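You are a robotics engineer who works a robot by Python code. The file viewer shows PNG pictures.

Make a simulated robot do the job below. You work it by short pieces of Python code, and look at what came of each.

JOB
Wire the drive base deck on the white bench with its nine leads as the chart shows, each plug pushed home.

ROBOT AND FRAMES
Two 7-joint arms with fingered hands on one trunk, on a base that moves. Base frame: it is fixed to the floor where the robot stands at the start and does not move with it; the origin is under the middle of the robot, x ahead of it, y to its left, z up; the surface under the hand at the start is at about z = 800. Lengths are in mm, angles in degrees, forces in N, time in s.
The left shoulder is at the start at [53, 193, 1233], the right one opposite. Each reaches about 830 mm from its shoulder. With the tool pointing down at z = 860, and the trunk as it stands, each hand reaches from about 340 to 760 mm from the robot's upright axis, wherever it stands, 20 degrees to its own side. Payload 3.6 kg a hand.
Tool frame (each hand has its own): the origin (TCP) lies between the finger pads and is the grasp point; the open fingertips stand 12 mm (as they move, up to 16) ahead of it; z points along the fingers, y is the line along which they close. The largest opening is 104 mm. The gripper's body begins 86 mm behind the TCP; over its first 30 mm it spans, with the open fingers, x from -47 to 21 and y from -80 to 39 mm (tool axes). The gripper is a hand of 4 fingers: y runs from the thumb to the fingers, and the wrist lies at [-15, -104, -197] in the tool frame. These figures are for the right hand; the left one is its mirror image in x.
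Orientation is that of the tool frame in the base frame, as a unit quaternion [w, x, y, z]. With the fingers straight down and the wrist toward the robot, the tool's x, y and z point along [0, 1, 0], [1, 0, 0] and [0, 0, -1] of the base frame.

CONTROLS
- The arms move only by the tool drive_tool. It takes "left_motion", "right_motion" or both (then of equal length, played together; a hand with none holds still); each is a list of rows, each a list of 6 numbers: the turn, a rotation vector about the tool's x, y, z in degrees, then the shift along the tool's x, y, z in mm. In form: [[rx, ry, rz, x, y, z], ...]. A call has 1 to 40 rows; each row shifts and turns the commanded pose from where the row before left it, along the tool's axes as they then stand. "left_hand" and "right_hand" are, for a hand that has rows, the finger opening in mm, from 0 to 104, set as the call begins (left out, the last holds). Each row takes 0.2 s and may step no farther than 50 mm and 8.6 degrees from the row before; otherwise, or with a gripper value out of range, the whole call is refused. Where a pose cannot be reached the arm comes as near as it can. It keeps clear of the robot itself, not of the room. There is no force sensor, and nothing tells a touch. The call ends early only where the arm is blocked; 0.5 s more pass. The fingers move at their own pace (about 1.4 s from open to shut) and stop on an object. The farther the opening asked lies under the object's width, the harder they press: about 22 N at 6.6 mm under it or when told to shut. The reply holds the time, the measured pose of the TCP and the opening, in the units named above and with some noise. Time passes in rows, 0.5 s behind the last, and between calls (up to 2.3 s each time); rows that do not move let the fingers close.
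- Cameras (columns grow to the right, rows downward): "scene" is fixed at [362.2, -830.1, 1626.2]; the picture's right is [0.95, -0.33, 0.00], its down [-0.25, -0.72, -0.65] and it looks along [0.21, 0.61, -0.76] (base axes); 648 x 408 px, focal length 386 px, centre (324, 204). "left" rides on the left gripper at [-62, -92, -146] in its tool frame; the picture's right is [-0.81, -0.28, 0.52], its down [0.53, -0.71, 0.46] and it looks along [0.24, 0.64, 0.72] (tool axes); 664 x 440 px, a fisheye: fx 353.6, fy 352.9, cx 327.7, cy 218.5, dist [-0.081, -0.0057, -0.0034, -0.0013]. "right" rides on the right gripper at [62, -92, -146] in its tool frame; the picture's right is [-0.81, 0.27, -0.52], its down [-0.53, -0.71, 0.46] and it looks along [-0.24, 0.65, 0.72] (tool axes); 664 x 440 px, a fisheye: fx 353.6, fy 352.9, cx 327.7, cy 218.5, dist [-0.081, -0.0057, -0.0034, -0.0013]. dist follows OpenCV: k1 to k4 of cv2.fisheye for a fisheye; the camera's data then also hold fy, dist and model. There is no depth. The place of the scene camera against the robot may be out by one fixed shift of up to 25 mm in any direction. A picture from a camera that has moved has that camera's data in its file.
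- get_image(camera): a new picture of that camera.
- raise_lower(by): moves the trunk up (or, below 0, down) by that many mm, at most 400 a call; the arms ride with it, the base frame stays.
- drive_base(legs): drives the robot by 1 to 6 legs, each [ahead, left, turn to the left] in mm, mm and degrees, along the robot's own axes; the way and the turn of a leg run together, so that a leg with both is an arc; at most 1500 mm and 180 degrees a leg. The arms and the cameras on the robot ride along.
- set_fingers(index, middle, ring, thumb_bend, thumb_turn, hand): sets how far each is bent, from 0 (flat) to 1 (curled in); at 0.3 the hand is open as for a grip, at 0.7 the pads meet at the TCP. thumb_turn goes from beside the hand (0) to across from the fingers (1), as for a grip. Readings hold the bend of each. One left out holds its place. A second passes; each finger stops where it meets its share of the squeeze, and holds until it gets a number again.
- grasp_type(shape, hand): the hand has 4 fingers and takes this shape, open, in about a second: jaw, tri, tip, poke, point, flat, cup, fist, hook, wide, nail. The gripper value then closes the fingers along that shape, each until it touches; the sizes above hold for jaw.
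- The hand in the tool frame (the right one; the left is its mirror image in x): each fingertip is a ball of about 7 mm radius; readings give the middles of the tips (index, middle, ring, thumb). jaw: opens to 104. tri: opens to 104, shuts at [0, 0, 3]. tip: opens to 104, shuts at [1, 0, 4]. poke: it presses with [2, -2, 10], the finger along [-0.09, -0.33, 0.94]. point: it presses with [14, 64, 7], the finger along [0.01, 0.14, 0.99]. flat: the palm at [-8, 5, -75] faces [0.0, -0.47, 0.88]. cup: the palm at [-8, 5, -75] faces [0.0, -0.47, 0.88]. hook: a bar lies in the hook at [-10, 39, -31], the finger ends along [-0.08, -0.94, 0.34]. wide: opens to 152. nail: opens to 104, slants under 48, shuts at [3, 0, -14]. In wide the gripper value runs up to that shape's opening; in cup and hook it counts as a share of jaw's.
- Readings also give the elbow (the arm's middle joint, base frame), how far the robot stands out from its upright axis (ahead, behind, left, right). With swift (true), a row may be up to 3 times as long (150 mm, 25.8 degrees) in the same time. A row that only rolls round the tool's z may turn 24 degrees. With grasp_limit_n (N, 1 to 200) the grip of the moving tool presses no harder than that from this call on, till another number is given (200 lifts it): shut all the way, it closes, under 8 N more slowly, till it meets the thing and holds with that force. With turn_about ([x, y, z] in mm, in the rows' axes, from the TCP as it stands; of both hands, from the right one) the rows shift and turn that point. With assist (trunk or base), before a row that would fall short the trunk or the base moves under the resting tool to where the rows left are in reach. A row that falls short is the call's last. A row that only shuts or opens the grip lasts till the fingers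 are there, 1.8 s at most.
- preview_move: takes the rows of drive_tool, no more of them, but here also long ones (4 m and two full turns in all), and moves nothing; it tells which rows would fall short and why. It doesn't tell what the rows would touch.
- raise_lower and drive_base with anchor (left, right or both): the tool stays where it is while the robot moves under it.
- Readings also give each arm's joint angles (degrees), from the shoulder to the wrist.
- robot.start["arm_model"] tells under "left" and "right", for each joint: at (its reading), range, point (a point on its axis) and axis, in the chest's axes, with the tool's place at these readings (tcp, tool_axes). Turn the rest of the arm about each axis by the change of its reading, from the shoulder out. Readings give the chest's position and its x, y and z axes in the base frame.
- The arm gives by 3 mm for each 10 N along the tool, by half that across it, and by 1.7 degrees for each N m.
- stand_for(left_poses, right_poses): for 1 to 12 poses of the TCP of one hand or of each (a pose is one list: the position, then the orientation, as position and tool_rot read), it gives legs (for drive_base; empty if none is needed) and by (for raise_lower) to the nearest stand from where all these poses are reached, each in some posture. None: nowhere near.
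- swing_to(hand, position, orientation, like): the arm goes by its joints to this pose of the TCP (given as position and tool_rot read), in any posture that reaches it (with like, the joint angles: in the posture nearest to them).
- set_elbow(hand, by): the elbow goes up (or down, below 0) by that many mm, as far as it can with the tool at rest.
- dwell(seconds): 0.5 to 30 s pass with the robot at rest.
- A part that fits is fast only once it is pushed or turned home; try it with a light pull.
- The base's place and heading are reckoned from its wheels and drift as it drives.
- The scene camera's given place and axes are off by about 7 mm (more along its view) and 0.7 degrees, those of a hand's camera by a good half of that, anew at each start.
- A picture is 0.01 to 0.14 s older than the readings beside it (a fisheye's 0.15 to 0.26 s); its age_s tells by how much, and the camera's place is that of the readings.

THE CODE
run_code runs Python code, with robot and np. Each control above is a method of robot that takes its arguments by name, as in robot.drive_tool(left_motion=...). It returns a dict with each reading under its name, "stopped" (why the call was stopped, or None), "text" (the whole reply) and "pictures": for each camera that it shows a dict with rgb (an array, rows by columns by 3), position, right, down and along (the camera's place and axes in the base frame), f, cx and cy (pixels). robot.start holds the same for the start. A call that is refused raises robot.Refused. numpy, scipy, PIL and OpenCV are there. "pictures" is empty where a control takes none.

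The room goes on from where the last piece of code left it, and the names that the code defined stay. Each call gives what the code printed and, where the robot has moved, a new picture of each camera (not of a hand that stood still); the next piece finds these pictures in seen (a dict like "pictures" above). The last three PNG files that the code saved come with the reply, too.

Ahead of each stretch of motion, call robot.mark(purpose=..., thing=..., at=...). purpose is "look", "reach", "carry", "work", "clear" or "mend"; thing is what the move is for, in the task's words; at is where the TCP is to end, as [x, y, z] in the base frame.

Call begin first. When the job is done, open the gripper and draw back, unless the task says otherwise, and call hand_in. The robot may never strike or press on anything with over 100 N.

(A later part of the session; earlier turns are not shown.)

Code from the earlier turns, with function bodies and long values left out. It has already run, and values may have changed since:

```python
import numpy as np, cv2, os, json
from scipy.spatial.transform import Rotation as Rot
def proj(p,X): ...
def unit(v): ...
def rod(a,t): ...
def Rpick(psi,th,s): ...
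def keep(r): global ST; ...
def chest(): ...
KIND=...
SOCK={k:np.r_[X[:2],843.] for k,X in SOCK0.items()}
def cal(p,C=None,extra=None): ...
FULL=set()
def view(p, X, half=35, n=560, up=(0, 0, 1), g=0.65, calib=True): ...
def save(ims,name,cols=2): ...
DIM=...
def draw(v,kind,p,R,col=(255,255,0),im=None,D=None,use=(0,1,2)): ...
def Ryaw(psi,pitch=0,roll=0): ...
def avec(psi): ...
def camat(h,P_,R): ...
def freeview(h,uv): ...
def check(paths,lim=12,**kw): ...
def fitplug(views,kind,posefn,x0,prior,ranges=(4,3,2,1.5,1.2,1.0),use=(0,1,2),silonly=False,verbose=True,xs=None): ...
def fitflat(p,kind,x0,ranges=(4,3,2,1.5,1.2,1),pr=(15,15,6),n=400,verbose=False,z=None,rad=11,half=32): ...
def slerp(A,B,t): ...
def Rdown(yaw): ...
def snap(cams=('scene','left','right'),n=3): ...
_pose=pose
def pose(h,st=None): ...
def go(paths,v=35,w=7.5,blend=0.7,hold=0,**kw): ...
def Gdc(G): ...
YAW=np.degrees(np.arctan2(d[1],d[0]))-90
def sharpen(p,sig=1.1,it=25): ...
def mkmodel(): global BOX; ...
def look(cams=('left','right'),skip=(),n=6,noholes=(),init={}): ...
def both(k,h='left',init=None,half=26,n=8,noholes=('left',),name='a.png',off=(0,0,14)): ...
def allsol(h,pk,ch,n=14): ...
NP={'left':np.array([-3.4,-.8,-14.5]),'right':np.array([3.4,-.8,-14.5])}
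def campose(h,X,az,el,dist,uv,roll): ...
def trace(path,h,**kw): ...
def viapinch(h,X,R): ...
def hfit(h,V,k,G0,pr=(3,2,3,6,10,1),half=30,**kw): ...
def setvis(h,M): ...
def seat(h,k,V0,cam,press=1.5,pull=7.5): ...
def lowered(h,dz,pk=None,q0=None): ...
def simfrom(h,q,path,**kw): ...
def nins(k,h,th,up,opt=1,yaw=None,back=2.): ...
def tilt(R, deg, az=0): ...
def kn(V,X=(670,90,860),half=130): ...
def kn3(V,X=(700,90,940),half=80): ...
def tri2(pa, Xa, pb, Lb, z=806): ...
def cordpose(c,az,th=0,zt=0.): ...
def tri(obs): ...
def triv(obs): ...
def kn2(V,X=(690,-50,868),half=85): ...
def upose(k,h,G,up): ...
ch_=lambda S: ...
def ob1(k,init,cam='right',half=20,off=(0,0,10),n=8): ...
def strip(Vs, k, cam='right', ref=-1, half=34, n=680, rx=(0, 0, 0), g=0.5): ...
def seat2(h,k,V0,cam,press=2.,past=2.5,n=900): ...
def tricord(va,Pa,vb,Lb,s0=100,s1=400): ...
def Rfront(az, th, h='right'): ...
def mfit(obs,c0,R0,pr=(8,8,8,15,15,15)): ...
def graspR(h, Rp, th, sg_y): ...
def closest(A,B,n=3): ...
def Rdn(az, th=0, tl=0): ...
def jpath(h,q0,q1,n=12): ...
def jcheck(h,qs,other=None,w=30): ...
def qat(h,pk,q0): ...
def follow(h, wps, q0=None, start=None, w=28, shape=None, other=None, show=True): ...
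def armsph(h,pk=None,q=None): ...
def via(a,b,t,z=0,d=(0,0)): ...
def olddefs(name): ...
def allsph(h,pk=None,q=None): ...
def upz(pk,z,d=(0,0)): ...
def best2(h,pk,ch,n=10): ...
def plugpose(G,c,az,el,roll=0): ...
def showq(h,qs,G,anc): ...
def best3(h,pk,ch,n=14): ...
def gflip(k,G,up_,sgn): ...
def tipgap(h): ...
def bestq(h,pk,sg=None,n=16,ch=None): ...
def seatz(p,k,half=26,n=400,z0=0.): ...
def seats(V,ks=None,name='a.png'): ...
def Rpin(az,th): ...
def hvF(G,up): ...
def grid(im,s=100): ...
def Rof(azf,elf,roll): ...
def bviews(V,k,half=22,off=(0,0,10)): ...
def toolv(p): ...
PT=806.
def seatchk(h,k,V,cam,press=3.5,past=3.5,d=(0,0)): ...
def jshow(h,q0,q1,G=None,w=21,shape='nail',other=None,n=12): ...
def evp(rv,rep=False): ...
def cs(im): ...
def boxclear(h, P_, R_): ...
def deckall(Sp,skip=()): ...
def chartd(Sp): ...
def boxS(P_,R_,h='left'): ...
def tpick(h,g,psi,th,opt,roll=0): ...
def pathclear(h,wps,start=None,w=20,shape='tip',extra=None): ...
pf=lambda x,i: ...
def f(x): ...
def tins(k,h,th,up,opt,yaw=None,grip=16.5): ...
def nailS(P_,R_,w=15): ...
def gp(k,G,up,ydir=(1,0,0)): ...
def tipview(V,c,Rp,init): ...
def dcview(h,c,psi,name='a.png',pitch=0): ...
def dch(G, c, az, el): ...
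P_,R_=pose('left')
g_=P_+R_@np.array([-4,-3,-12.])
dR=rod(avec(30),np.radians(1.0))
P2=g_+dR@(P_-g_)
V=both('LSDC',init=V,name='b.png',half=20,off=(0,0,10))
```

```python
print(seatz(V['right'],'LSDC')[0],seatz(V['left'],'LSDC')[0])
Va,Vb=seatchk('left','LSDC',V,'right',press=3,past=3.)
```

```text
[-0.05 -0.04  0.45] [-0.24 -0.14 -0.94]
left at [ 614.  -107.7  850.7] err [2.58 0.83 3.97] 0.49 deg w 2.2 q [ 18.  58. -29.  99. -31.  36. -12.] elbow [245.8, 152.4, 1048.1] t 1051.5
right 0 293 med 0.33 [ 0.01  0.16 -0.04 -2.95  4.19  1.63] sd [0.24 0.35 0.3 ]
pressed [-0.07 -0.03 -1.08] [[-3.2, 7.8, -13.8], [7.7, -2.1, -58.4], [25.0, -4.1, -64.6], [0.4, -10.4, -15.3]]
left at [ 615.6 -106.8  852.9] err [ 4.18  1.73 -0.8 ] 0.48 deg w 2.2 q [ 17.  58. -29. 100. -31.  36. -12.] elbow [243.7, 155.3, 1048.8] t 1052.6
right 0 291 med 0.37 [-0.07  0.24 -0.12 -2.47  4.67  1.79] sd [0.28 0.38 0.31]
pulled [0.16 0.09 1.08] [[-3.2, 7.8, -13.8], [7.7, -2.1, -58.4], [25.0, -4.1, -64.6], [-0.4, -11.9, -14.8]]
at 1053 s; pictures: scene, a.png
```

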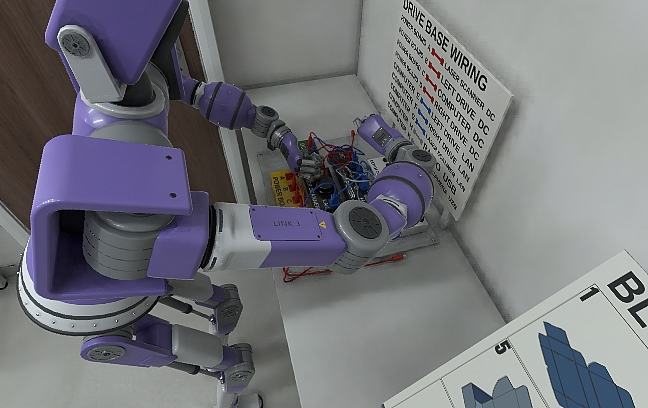

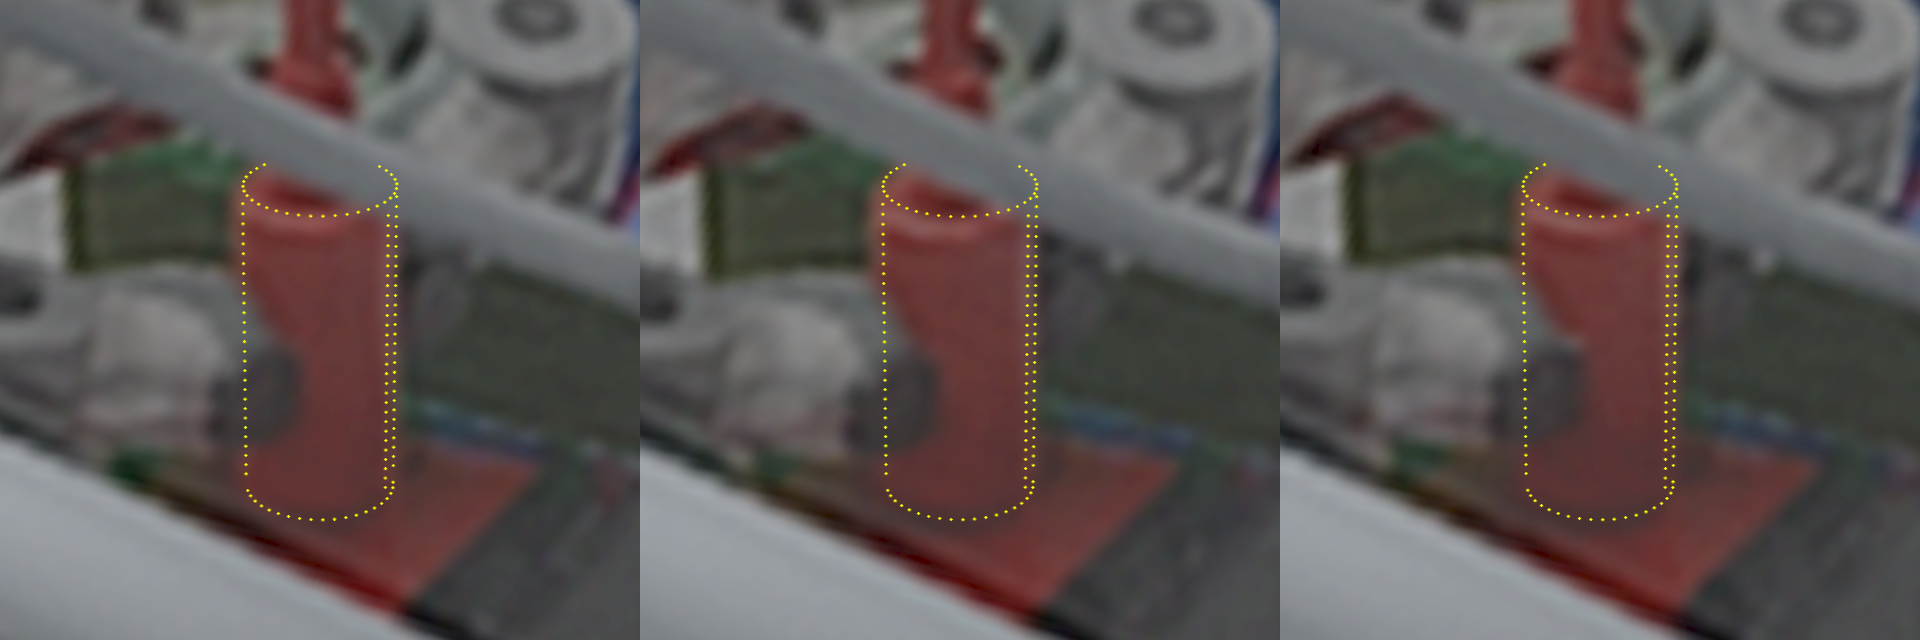

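```python
P_,R_=pose('left');go({'left':[(P_+[-0.6,0,1.6],R_)]},v=2,hold=1)
Vc=look(n=8,skip=('LSDC',),noholes=('left',),init={c:V[c]['pnp'] for c in V});k='LSDC'
ims=[]
for W,c in ((Va,'right'),(Vc,'right'),(Vc,'left')):
    p=sharpen(W[c],1.,12) if c=='right' else W[c];v=view(cal(p,extra=p['pnp']),SOCK[k]+[0,0,15],24,640,calib=False,g=.5);ims.append(draw(v,'DC',SOCK[k]+[0,0,13.5],Rdown(YAW),use=(0,)))
save(ims,'a.png',3)
```

```text
left at [ 613.9 -108.   854.7] err [ 3.08  0.53 -0.6 ] 0.51 deg w 2.2 q [ 17.  58. -29. 100. -31.  36. -12.] elbow [245.3, 155.4, 1047.3] t 1053.5
left 0 1037 med 0.51 [-0.08  0.22  0.05 -0.02 -2.94 -0.12] sd [0.07 0.11 0.02]
right 0 291 med 0.36 [ 0.01  0.2  -0.09 -2.2   4.53  1.52] sd [0.24 0.37 0.3 ]
at 1054 s; pictures: scene, a.png
```

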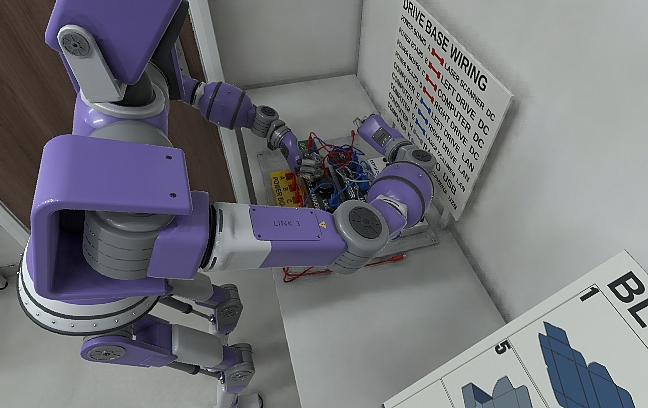

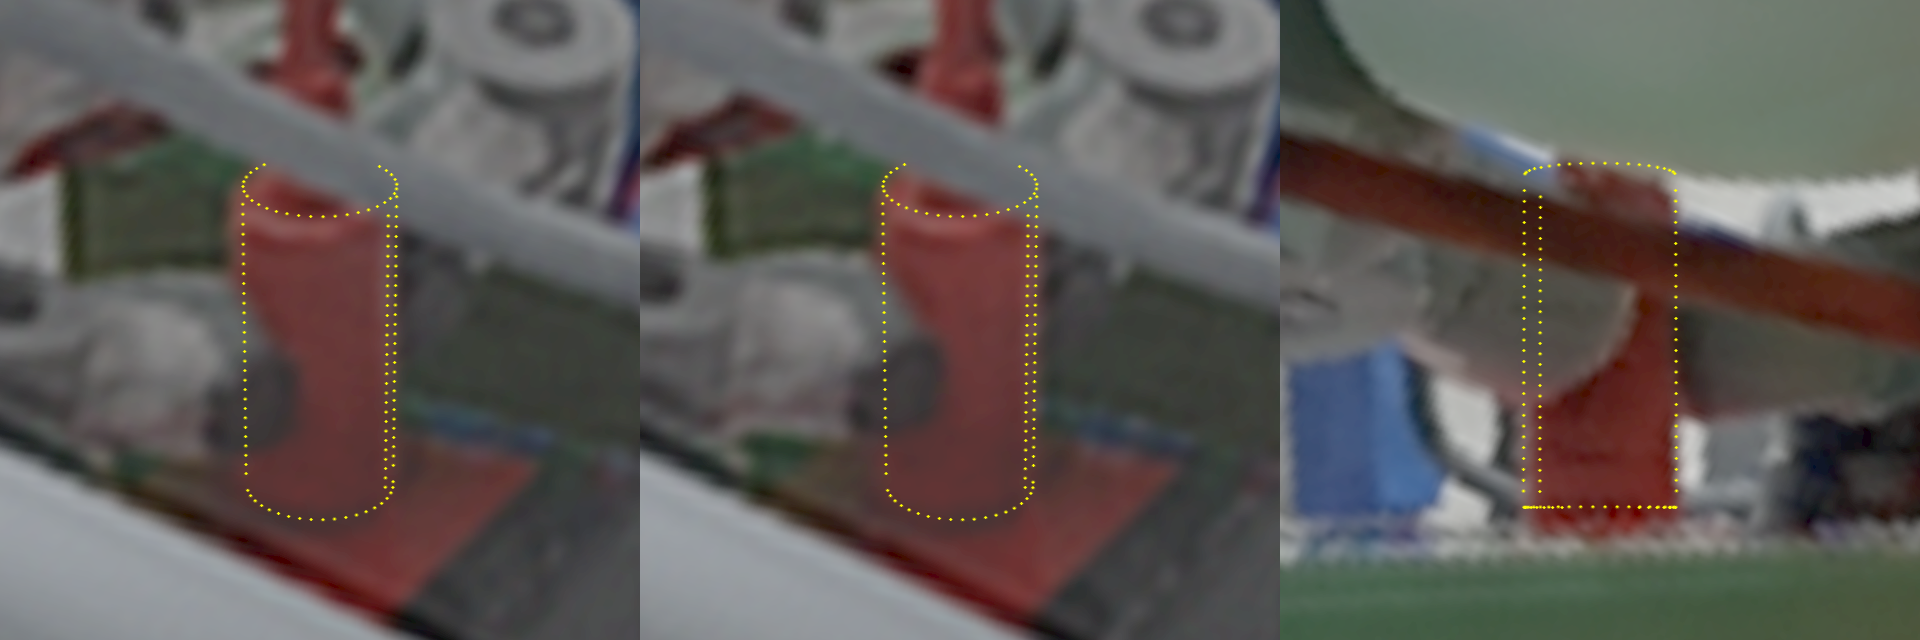

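```python
FULL.add('LSDC');mkmodel()
P_,R_=_pose('left');print(R_.round(2))
zh=unit(R_[:,2]*[1,1,0])
wps=[(P_-zh*6+[0,0,5],R_),(P_-zh*20+[0,0,22],R_),(P_-zh*45+[0,0,70],R_)]
for p,R in wps: print(p.round(),deckall(nailS(p,R,15)))
p=sharpen(Vc['right'],1.,12);v=view(cal(p,extra=p['pnp']),SOCK['LSDC']+[0,0,40],110,950,calib=False,g=.6)
Vs=snap(('scene',),6);save([v['rgb'],view(Vs['scene'],np.array([640,-40,850.]),190,950)['rgb']],'a.png')
```

```text
[[ 0.24 -0.41  0.88]
 [-0.13 -0.91 -0.39]
 [ 0.96 -0.02 -0.27]]
[ 608. -106.  860.] {'mod': (13, 4), 'turret': (-1, 4), 'LSDC': (1, 0), 'B': (12, 12), 'LDLAN': (4, 3)}
[ 596. -100.  877.] {'turret': (14, 4), 'LSDC': (14, 0), 'LDLAN': (15, 3)}
[573. -90. 925.] {}
at 1054 s; pictures: a.png
```

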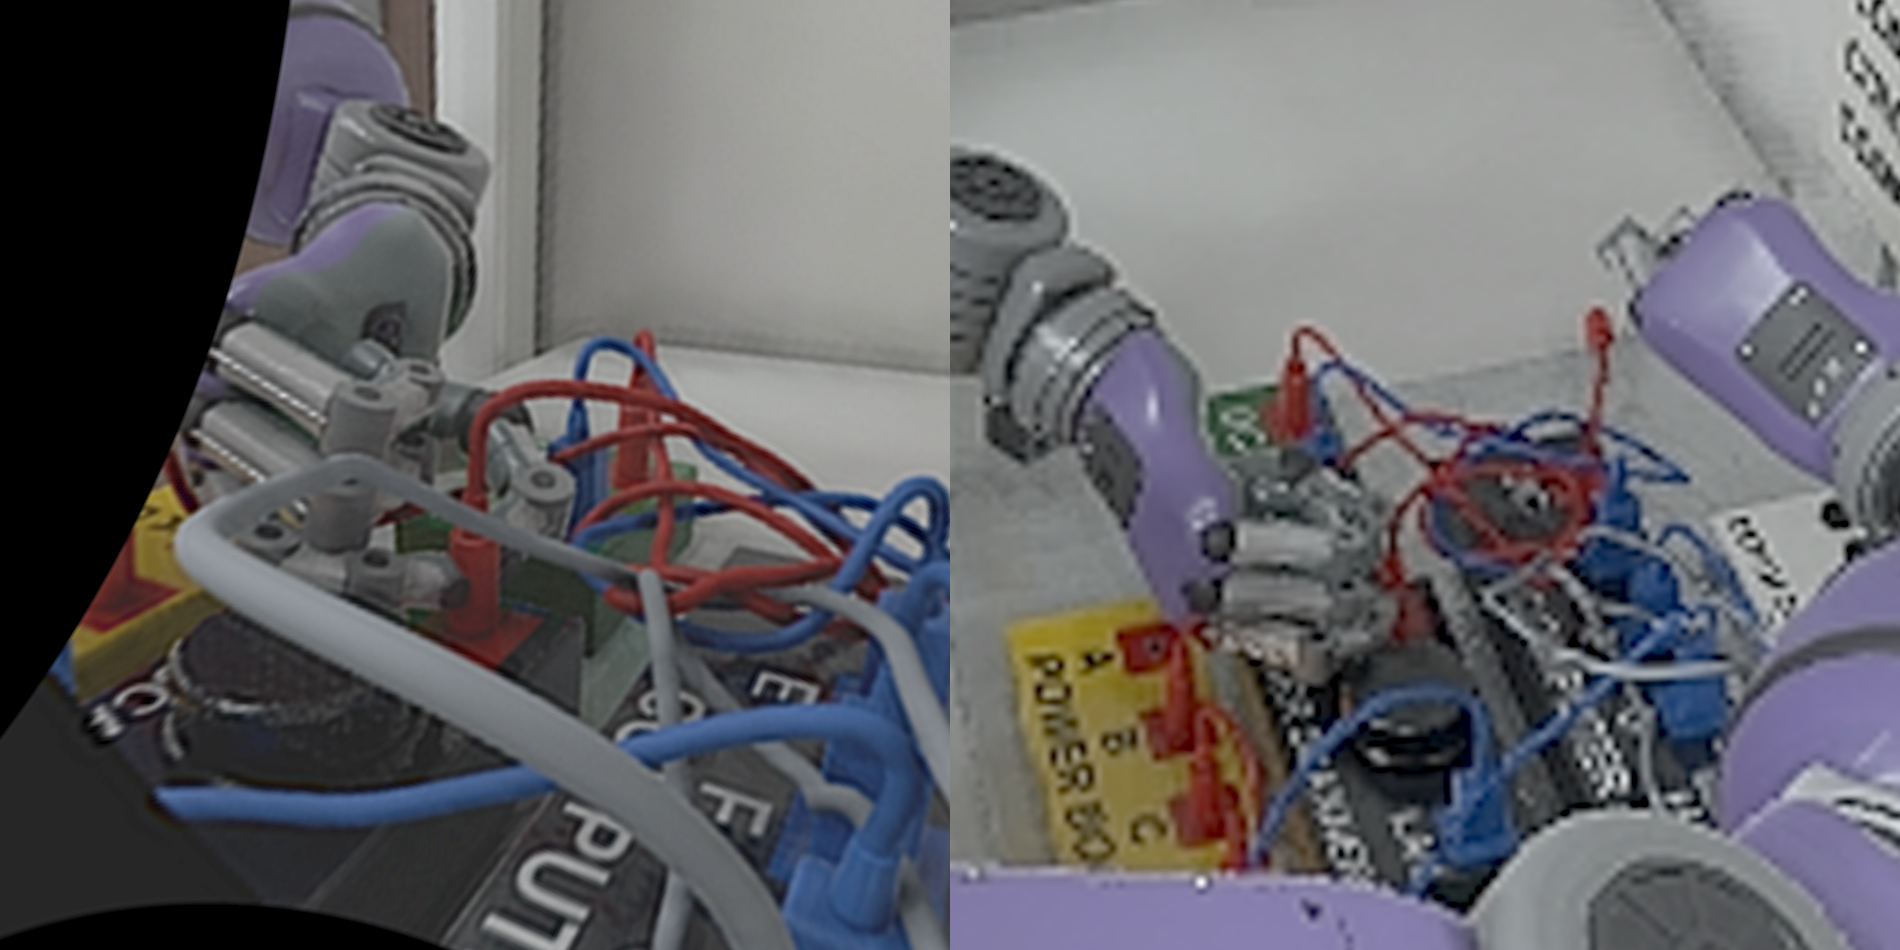

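```python
robot.mark(purpose='clear',thing='red DC plug in LASER SCANNER DC',at=[575,-70,965])
P_,R_=pose('left');print(P_)
go({'left':[(P_+[0,0,-0.5],R_)]},hold=2,left_hand=15);print(ST['left_fingertips'])
R2_=rod(avec(30),np.radians(14))@R_
wps=[(P_-zh*7+[0,1,4],R_),(P_-zh*20+[0,2,22],R_),(P_-zh*36+[0,8,70],slerp(R_,R2_,.4)),(P_-zh*40+[0,20,110],R2_)]
print(camat('left',*wps[-1])['position'])
if check({'left':wps},v=12): go({'left':wps},v=12)
```

```text
[ 610.82 -108.53  855.3 ]
left at [ 614.1 -107.   853. ] err [ 3.28  1.53 -1.8 ] 0.51 deg w 12.8 q [ 17.  58. -29. 100. -31.  36. -12.] elbow [246.1, 155.7, 1049.8] t 1055.6
[[-4.7, 12.6, -14.2], [9.1, -3.5, -52.9], [25.4, -6.4, -61.5], [-2.5, -13.4, -15.6]]
[467.88  74.84 990.9 ]
left max err 0.2 q end [-45.  83.  37. 127. -38.  24.  16.] elbow [ 229.  211. 1201.] wrist [ 458.   78. 1084.]
  clear {'left': 152, 'door': 52, 'back': 274, 'chart': 233, 'poster': 596, 'bench': 12, 'deck': -3} q6 max 35 worst elbow y 212
rows 13 between arms 124
NOT OK: every row is in reach
at 1056 s; pictures: scene, left
```

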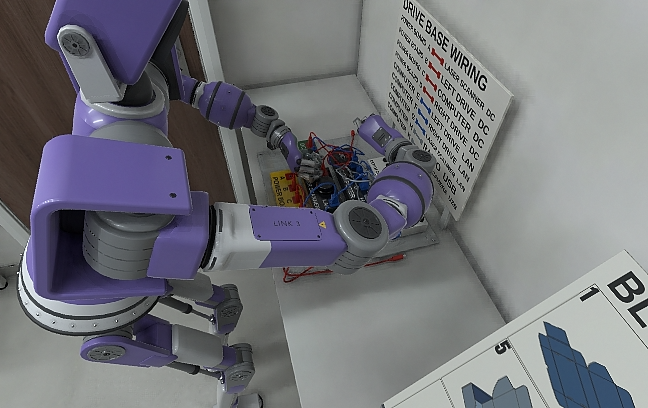

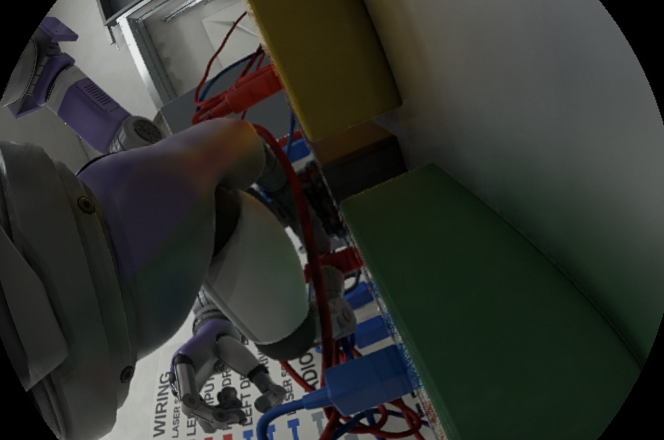

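```python
P_,R_=pose('left');P_=P_+[1,0,0]
R2_=rod(avec(30),np.radians(8))@Ryaw(6)@R_
wps=[(P_-zh*7+[0,1,4],R_),(P_-zh*20+[0,2,22],R_),(P_-zh*28+[0,15,62],slerp(R_,R2_,.4)),(P_-zh*22+[0,55,100],R2_)]
q,E,mg,env=follow('left',wps,w=15,shape='nail')
if E<1 and env['door']>25: go({'left':wps},v=12)
```

```text
n 6 err 0.3 margin 23 {'door': 52, 'bench': 14, 'deck': -3} body 256 other 999 q [-35  81  23 121 -17  23  -8] elbow [ 220.  209. 1187.]
left at [596.4 -44.4 953. ] err [ 4.69  0.21 -1.8 ] 0.48 deg w 14.5 q [-30.  81.  19. 120. -18.  24.  -8.] elbow [221.0, 208.6, 1183.4] t 1058.7
at 1059 s; pictures: scene, left
```

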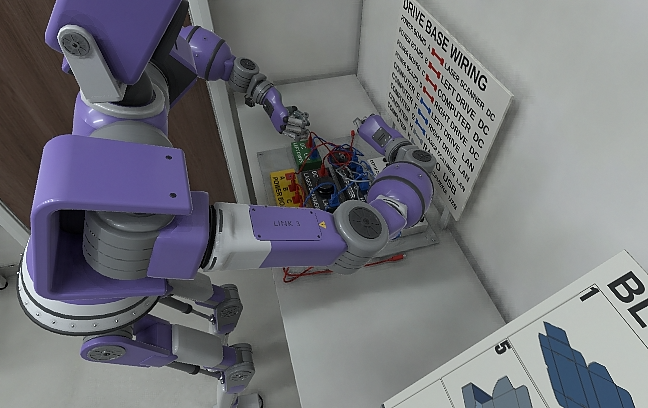

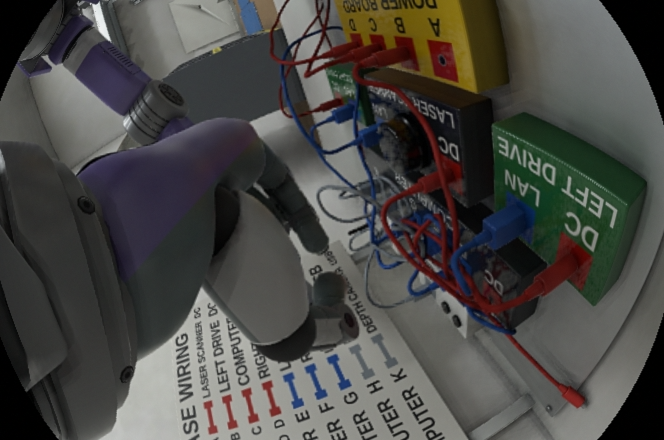

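```python
V=look(n=8,init={'right':V['right']['pnp']});seats(V,['LSDC','B','C','D','LDDC','LDLAN','G','E','F'],name='b.png')
X=np.array([680,-50,850.])
vl=view(cal(V['left'],extra=V['left']['pnp']),X,130,950,calib=False,g=.6);pr_=sharpen(V['right'],1.,12);vr=view(cal(pr_,extra=pr_['pnp']),X,130,950,calib=False,g=.6)
save([vl['rgb'],vr['rgb']],'a.png')
x,im,c3=fitflat(cal(V['left'],extra=V['left']['pnp']),'DC',(780,50,68),z=PT+5.7);print(x);save([im],'c.png',1)
```

```text
left 1 838 med 0.41 [ 0.04 -0.   -0.02 -1.82 -2.51  0.34] sd [0.14 0.13 0.16]
right 0 352 med 0.42 [ 0.12  0.2  -0.07 -2.24  4.86  1.18] sd [0.21 0.33 0.3 ]
LSDC left [-0.52 -0.31  0.82] dist 262 el 27
LDDC left [-0.32 -0.6  -1.74] dist 192 el 38
LDLAN left [-0.27 -0.23  0.43] dist 212 el 34
G left [0.06 0.04 1.61] dist 374 el 18
E left [-0.04 -0.06  1.26] dist 318 el 22
F left [-0.25 -0.25  1.33] dist 344 el 20
LSDC right [-0.26 -0.17  0.9 ] dist 239 el 27
LDDC right [0.36 0.09 2.32] dist 346 el 18
LDLAN right [-0.36 -0.14  1.38] dist 303 el 21
G right [ 0.14 -0.05  1.19] dist 155 el 44
E right [ 0.32 -0.01  0.66] dist 226 el 29
F right [-0.03 -0.    0.37] dist 189 el 35
[773.78  62.91 104.98]
at 1059 s; pictures: b.png, a.png, c.png
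```

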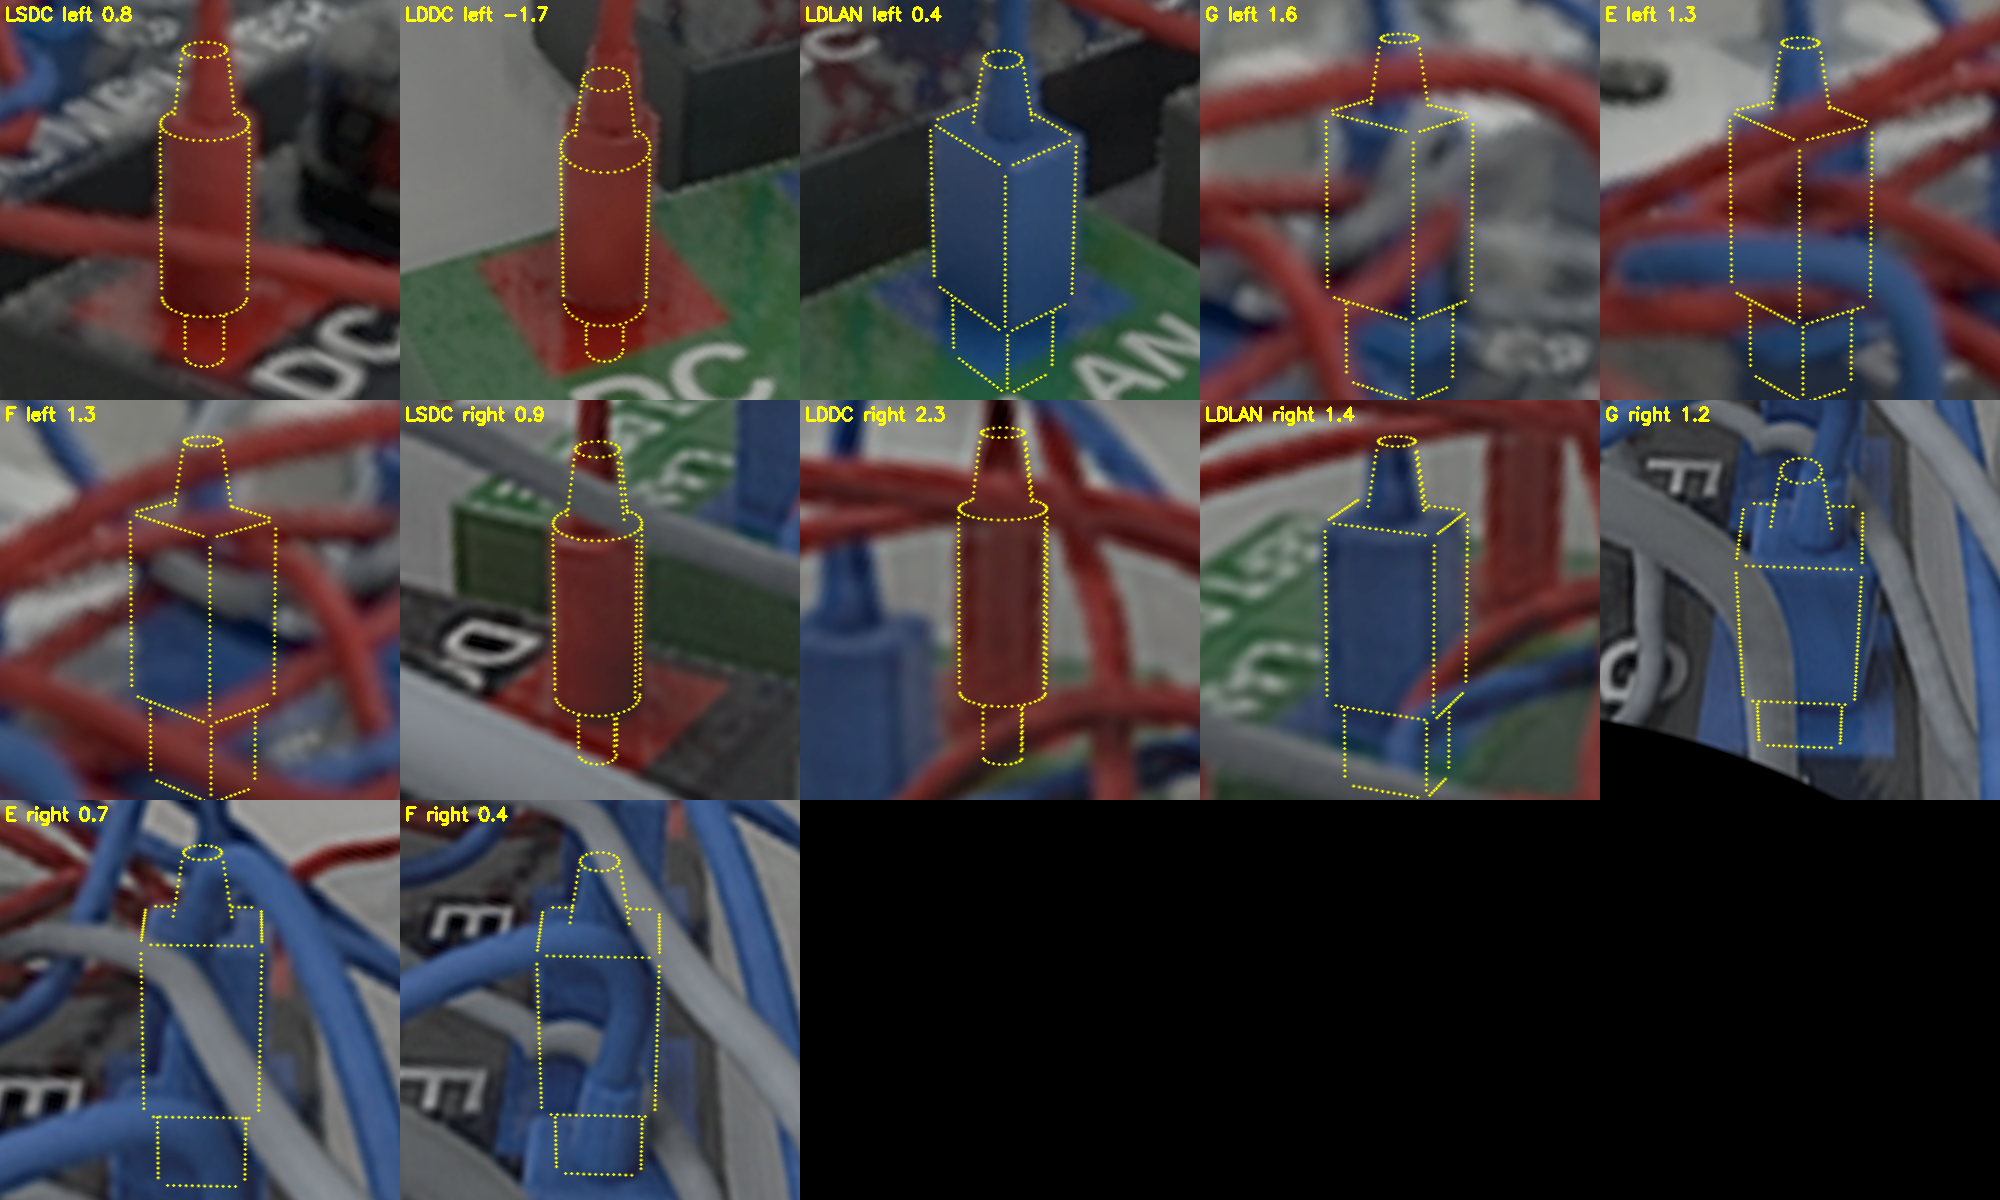

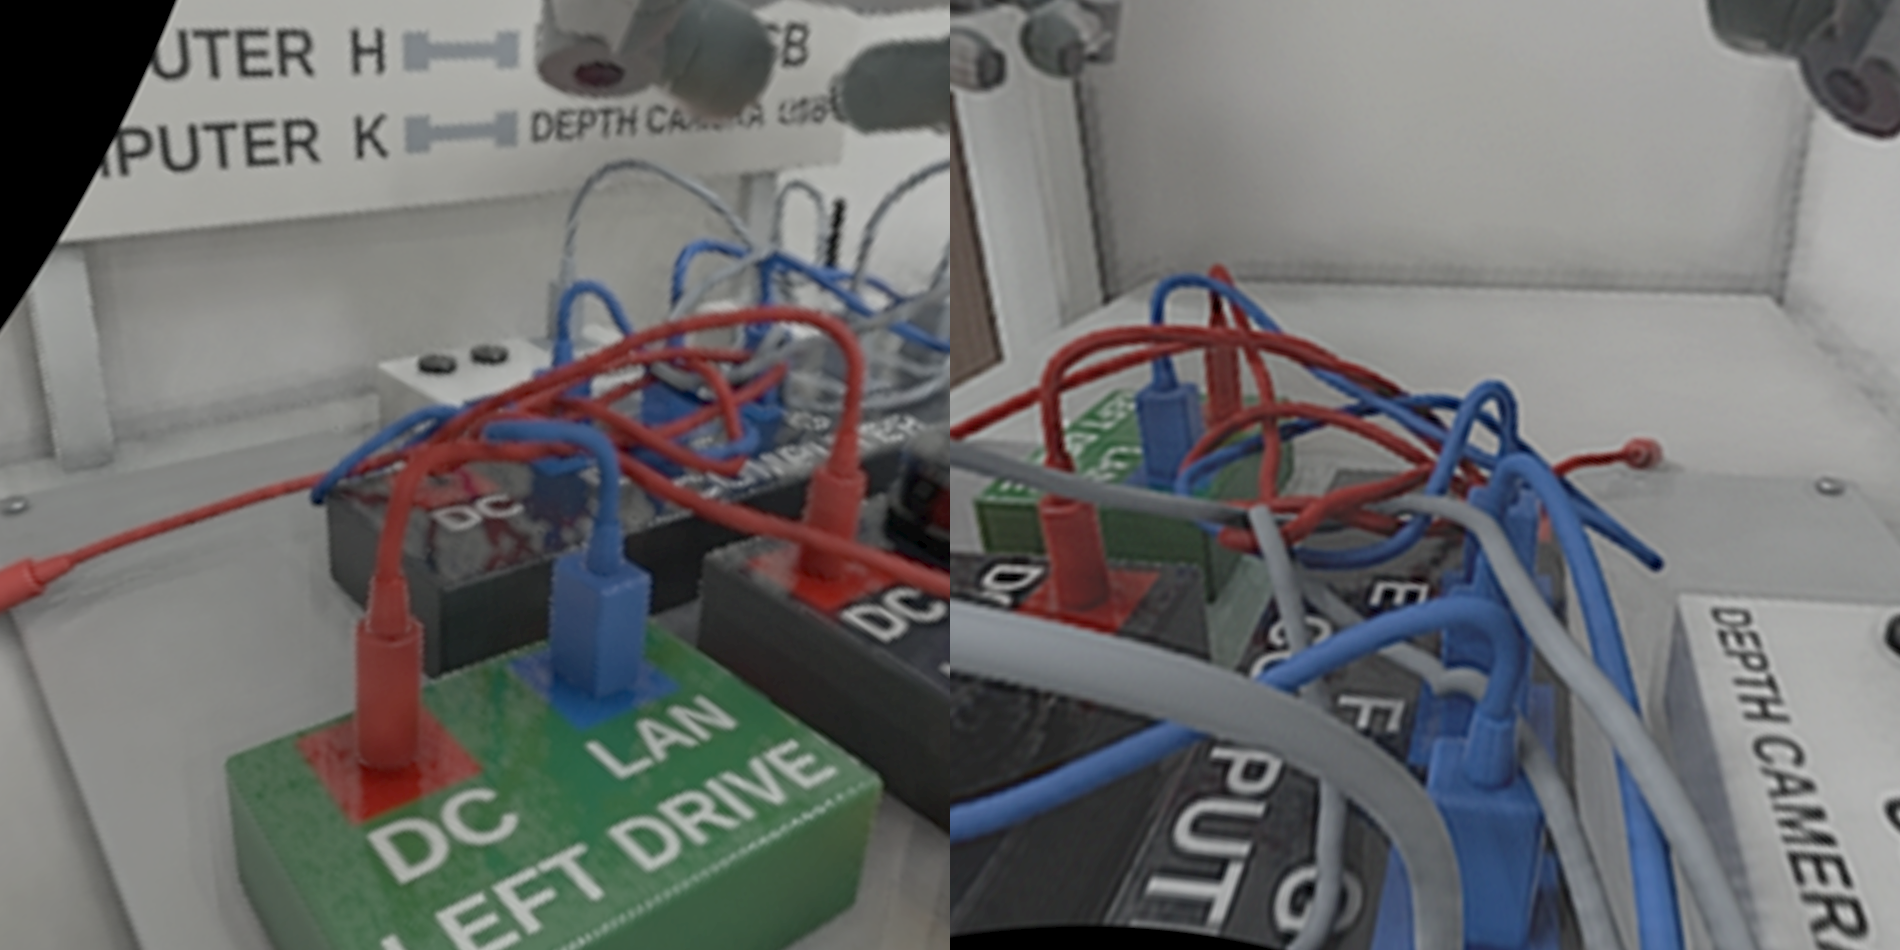

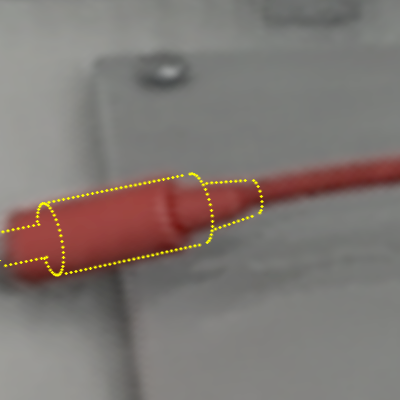

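```python
def seatfull(V,k,half=22,n=640,name='a.png',z0=1.):
    kind=KIND[k];D=DIM[kind];vs=[]
    for c in V:
        if c=='scene': continue
        p=V[c];uv=proj(cal(p),SOCK[k]+[0,0,15])
        if not(15<uv[0]<650 and 15<uv[1]<425 and freeview(c,uv)>0 and (SOCK[k]-p['position'])@p['along']>0): continue
        q=cal(sharpen(p,1.0,12) if c=='right' else p,extra=p['pnp']);vs.append(view(q,SOCK[k]+[0,0,17],half,n,calib=False,g=.6))
    def pf_(x,i):
        dR=Rot.from_rotvec(np.radians([-x[4],x[3],0])).as_matrix();return SOCK[k]+x[:3]+dR@[0,0,D['L']/2],dR@Rdown(YAW),None
    x=fitplug(vs,kind,pf_,np.array([0,0,z0,0,0.]),(.4,.4,3,3,3),ranges=(2.5,2,1.5,1.2,1),verbose=False);c,R,_=pf_(x,0);print(k,'offset, top lean',x.round(2))
    ims=[draw(v,kind,c,R) for v in vs]+[v['rgb'] for v in vs];save(ims,name,len(vs) if len(vs)>1 else 2);return x
x=seatfull(V,'LDDC',z0=1.5)
```

```text
LDDC offset, top lean [ 0.75 -0.59  1.79  0.48 -3.54]
at 1059 s; pictures: a.png
```

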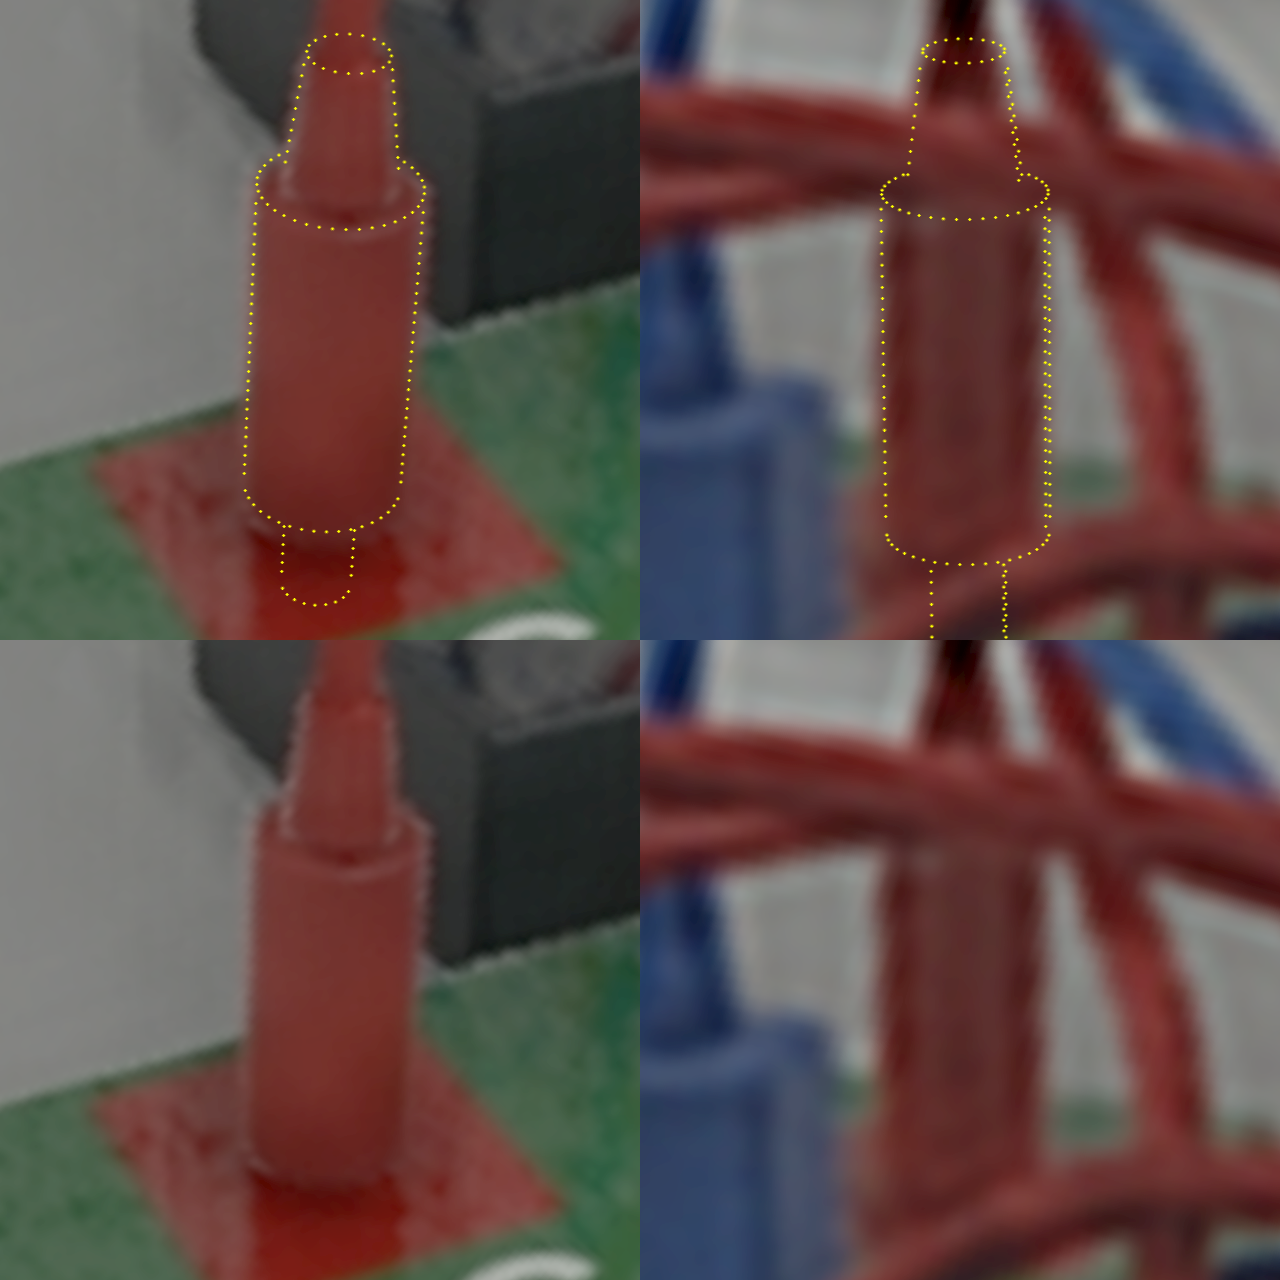

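```python
print(NP)
Vs=snap(('scene',),8)
Ql=cal(V['left'],extra=V['left']['pnp']);Qr=cal(sharpen(V['right'],1.,12),extra=V['right']['pnp'])
X=np.array([776,62,811.]);vs=[view(Ql,X,35,600,calib=False,g=.7),view(Qr,X,35,600,calib=False,g=.7),view(Vs['scene'],X,35,600)]
save([draw(v,'DC',X,Ryaw(72)) for v in vs],'a.png',3)
```

```text
{'left': array([ -3.4,  -0.8, -14.5]), 'right': array([  3.4,  -0.8, -14.5])}
at 1059 s; pictures: a.png
```

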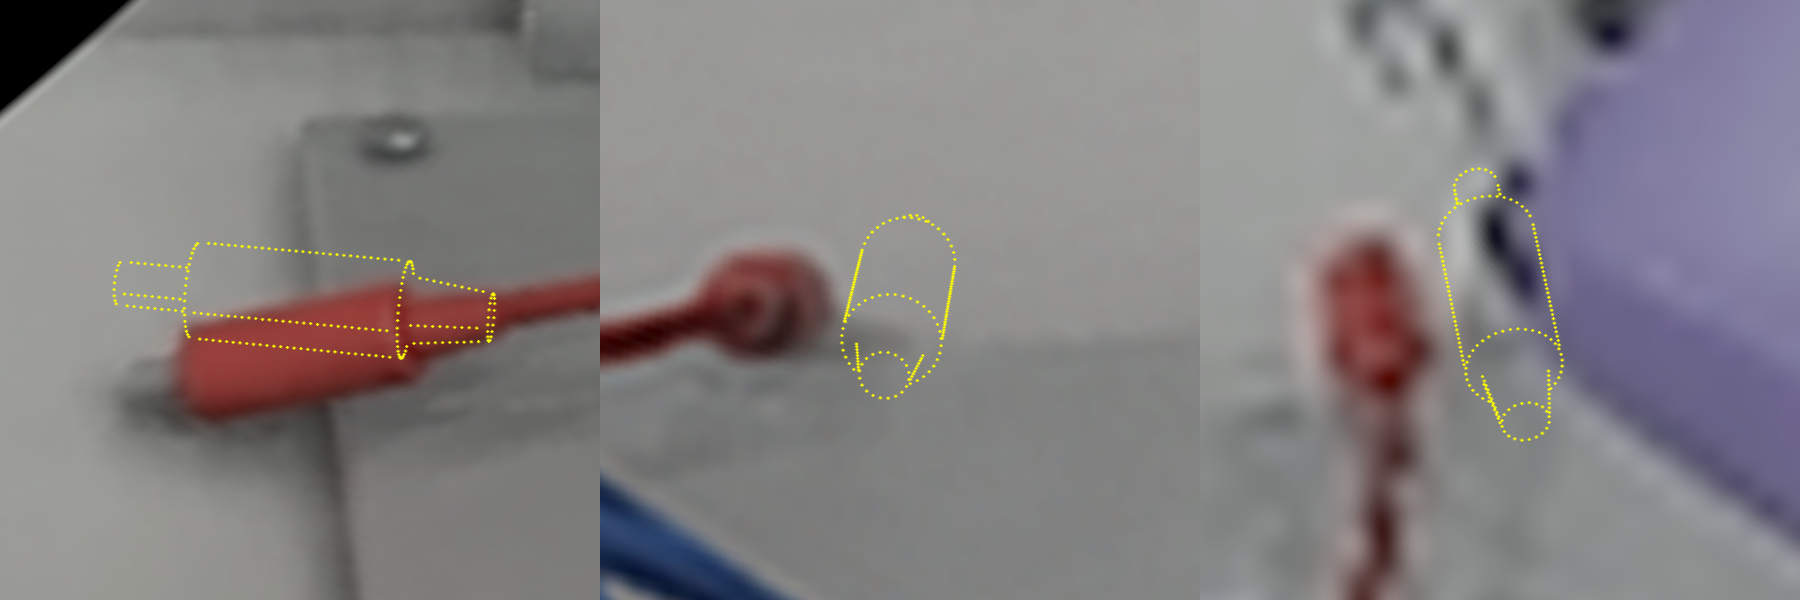

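```python
X=np.array([760,62,811.]);vs=[view(Ql,X,35,600,calib=False,g=.7),view(Qr,X,35,600,calib=False,g=.7)]
pf3=lambda x,i:(x[:3],Ryaw(x[3],x[4]),None)
x3=fitplug(vs,'DC',pf3,[760,62,811,76,17],(8,8,5,10,10));save([draw(v,'DC',*pf3(x3,0)[:2]) for v in vs],'a.png',2)
def npick3(h,c,psi,pitch,th,opt,back=2.5,dz=-0.3):
    # pick of a plug that is pitched nose down
    s=(1 if h=='right' else -1)*(1 if opt==1 else -1);dR=rod(avec(psi+90),np.radians(pitch));R=dR@Rpick(psi,th,s);a=dR@avec(psi)
    g=np.array(c,float)-back*a+dR@np.array([0,0,dz]);return g-R@NP[h],R
for opt in (1,2):
  for th in (-4,14,30):
    pk=npick3('left',x3[:3],x3[3],x3[4],th,opt);print(opt,th,pk[0].round(),'wrist',(pk[0]+pk[1]@[15,-104,-197]).round(),chartd(nailS(*pk,21)),chartd(boxS(*pk)),best3('left',pk,chest(),20))
```

```text
x [762.75  63.52 811.24  77.49  15.9 ] 
sd [0.15 0.1  0.09 0.53 0.32] inl [116, 56] med res 0.38
1 -4 [763.  59. 797.] wrist [679. 161. 977.] 47 45 s40 m45 c63 [57, 28, 5, 47, 57, -67, -36] e[416, 46, 1021] / s38 m38 c121 [91, 49, -109, 47, -21, 33, 129] e[442, 115, 1138]
1 14 [764.  64. 797.] wrist [667. 107. 993.] 49 50 s40 m64 c77 [54, 45, -32, 66, 61, -47, -11] e[382, 106, 1046] / s8 m8 c67 [51, 39, -20, 66, -125, 52, 164] e[379, 87, 1025]
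1 30 [764.  68. 798.] wrist [656.  57. 993.] 51 54 s40 m59 c46 [46, 36, -19, 76, 30, -54, -7] e[367, 75, 1007] / s26 m26 c88 [90, 55, -102, 76, -138, 30, -141] e[423, 135, 1147]
2 -4 [760.  53. 799.] wrist [873.  83. 990.] -55 12 none
2 14 [761.  57. 797.] wrist [860.  27. 995.] -55 17 none
2 30 [761.  61. 797.] wrist [849. -22. 984.] -47 21 none
at 1059 s; pictures: a.png
```

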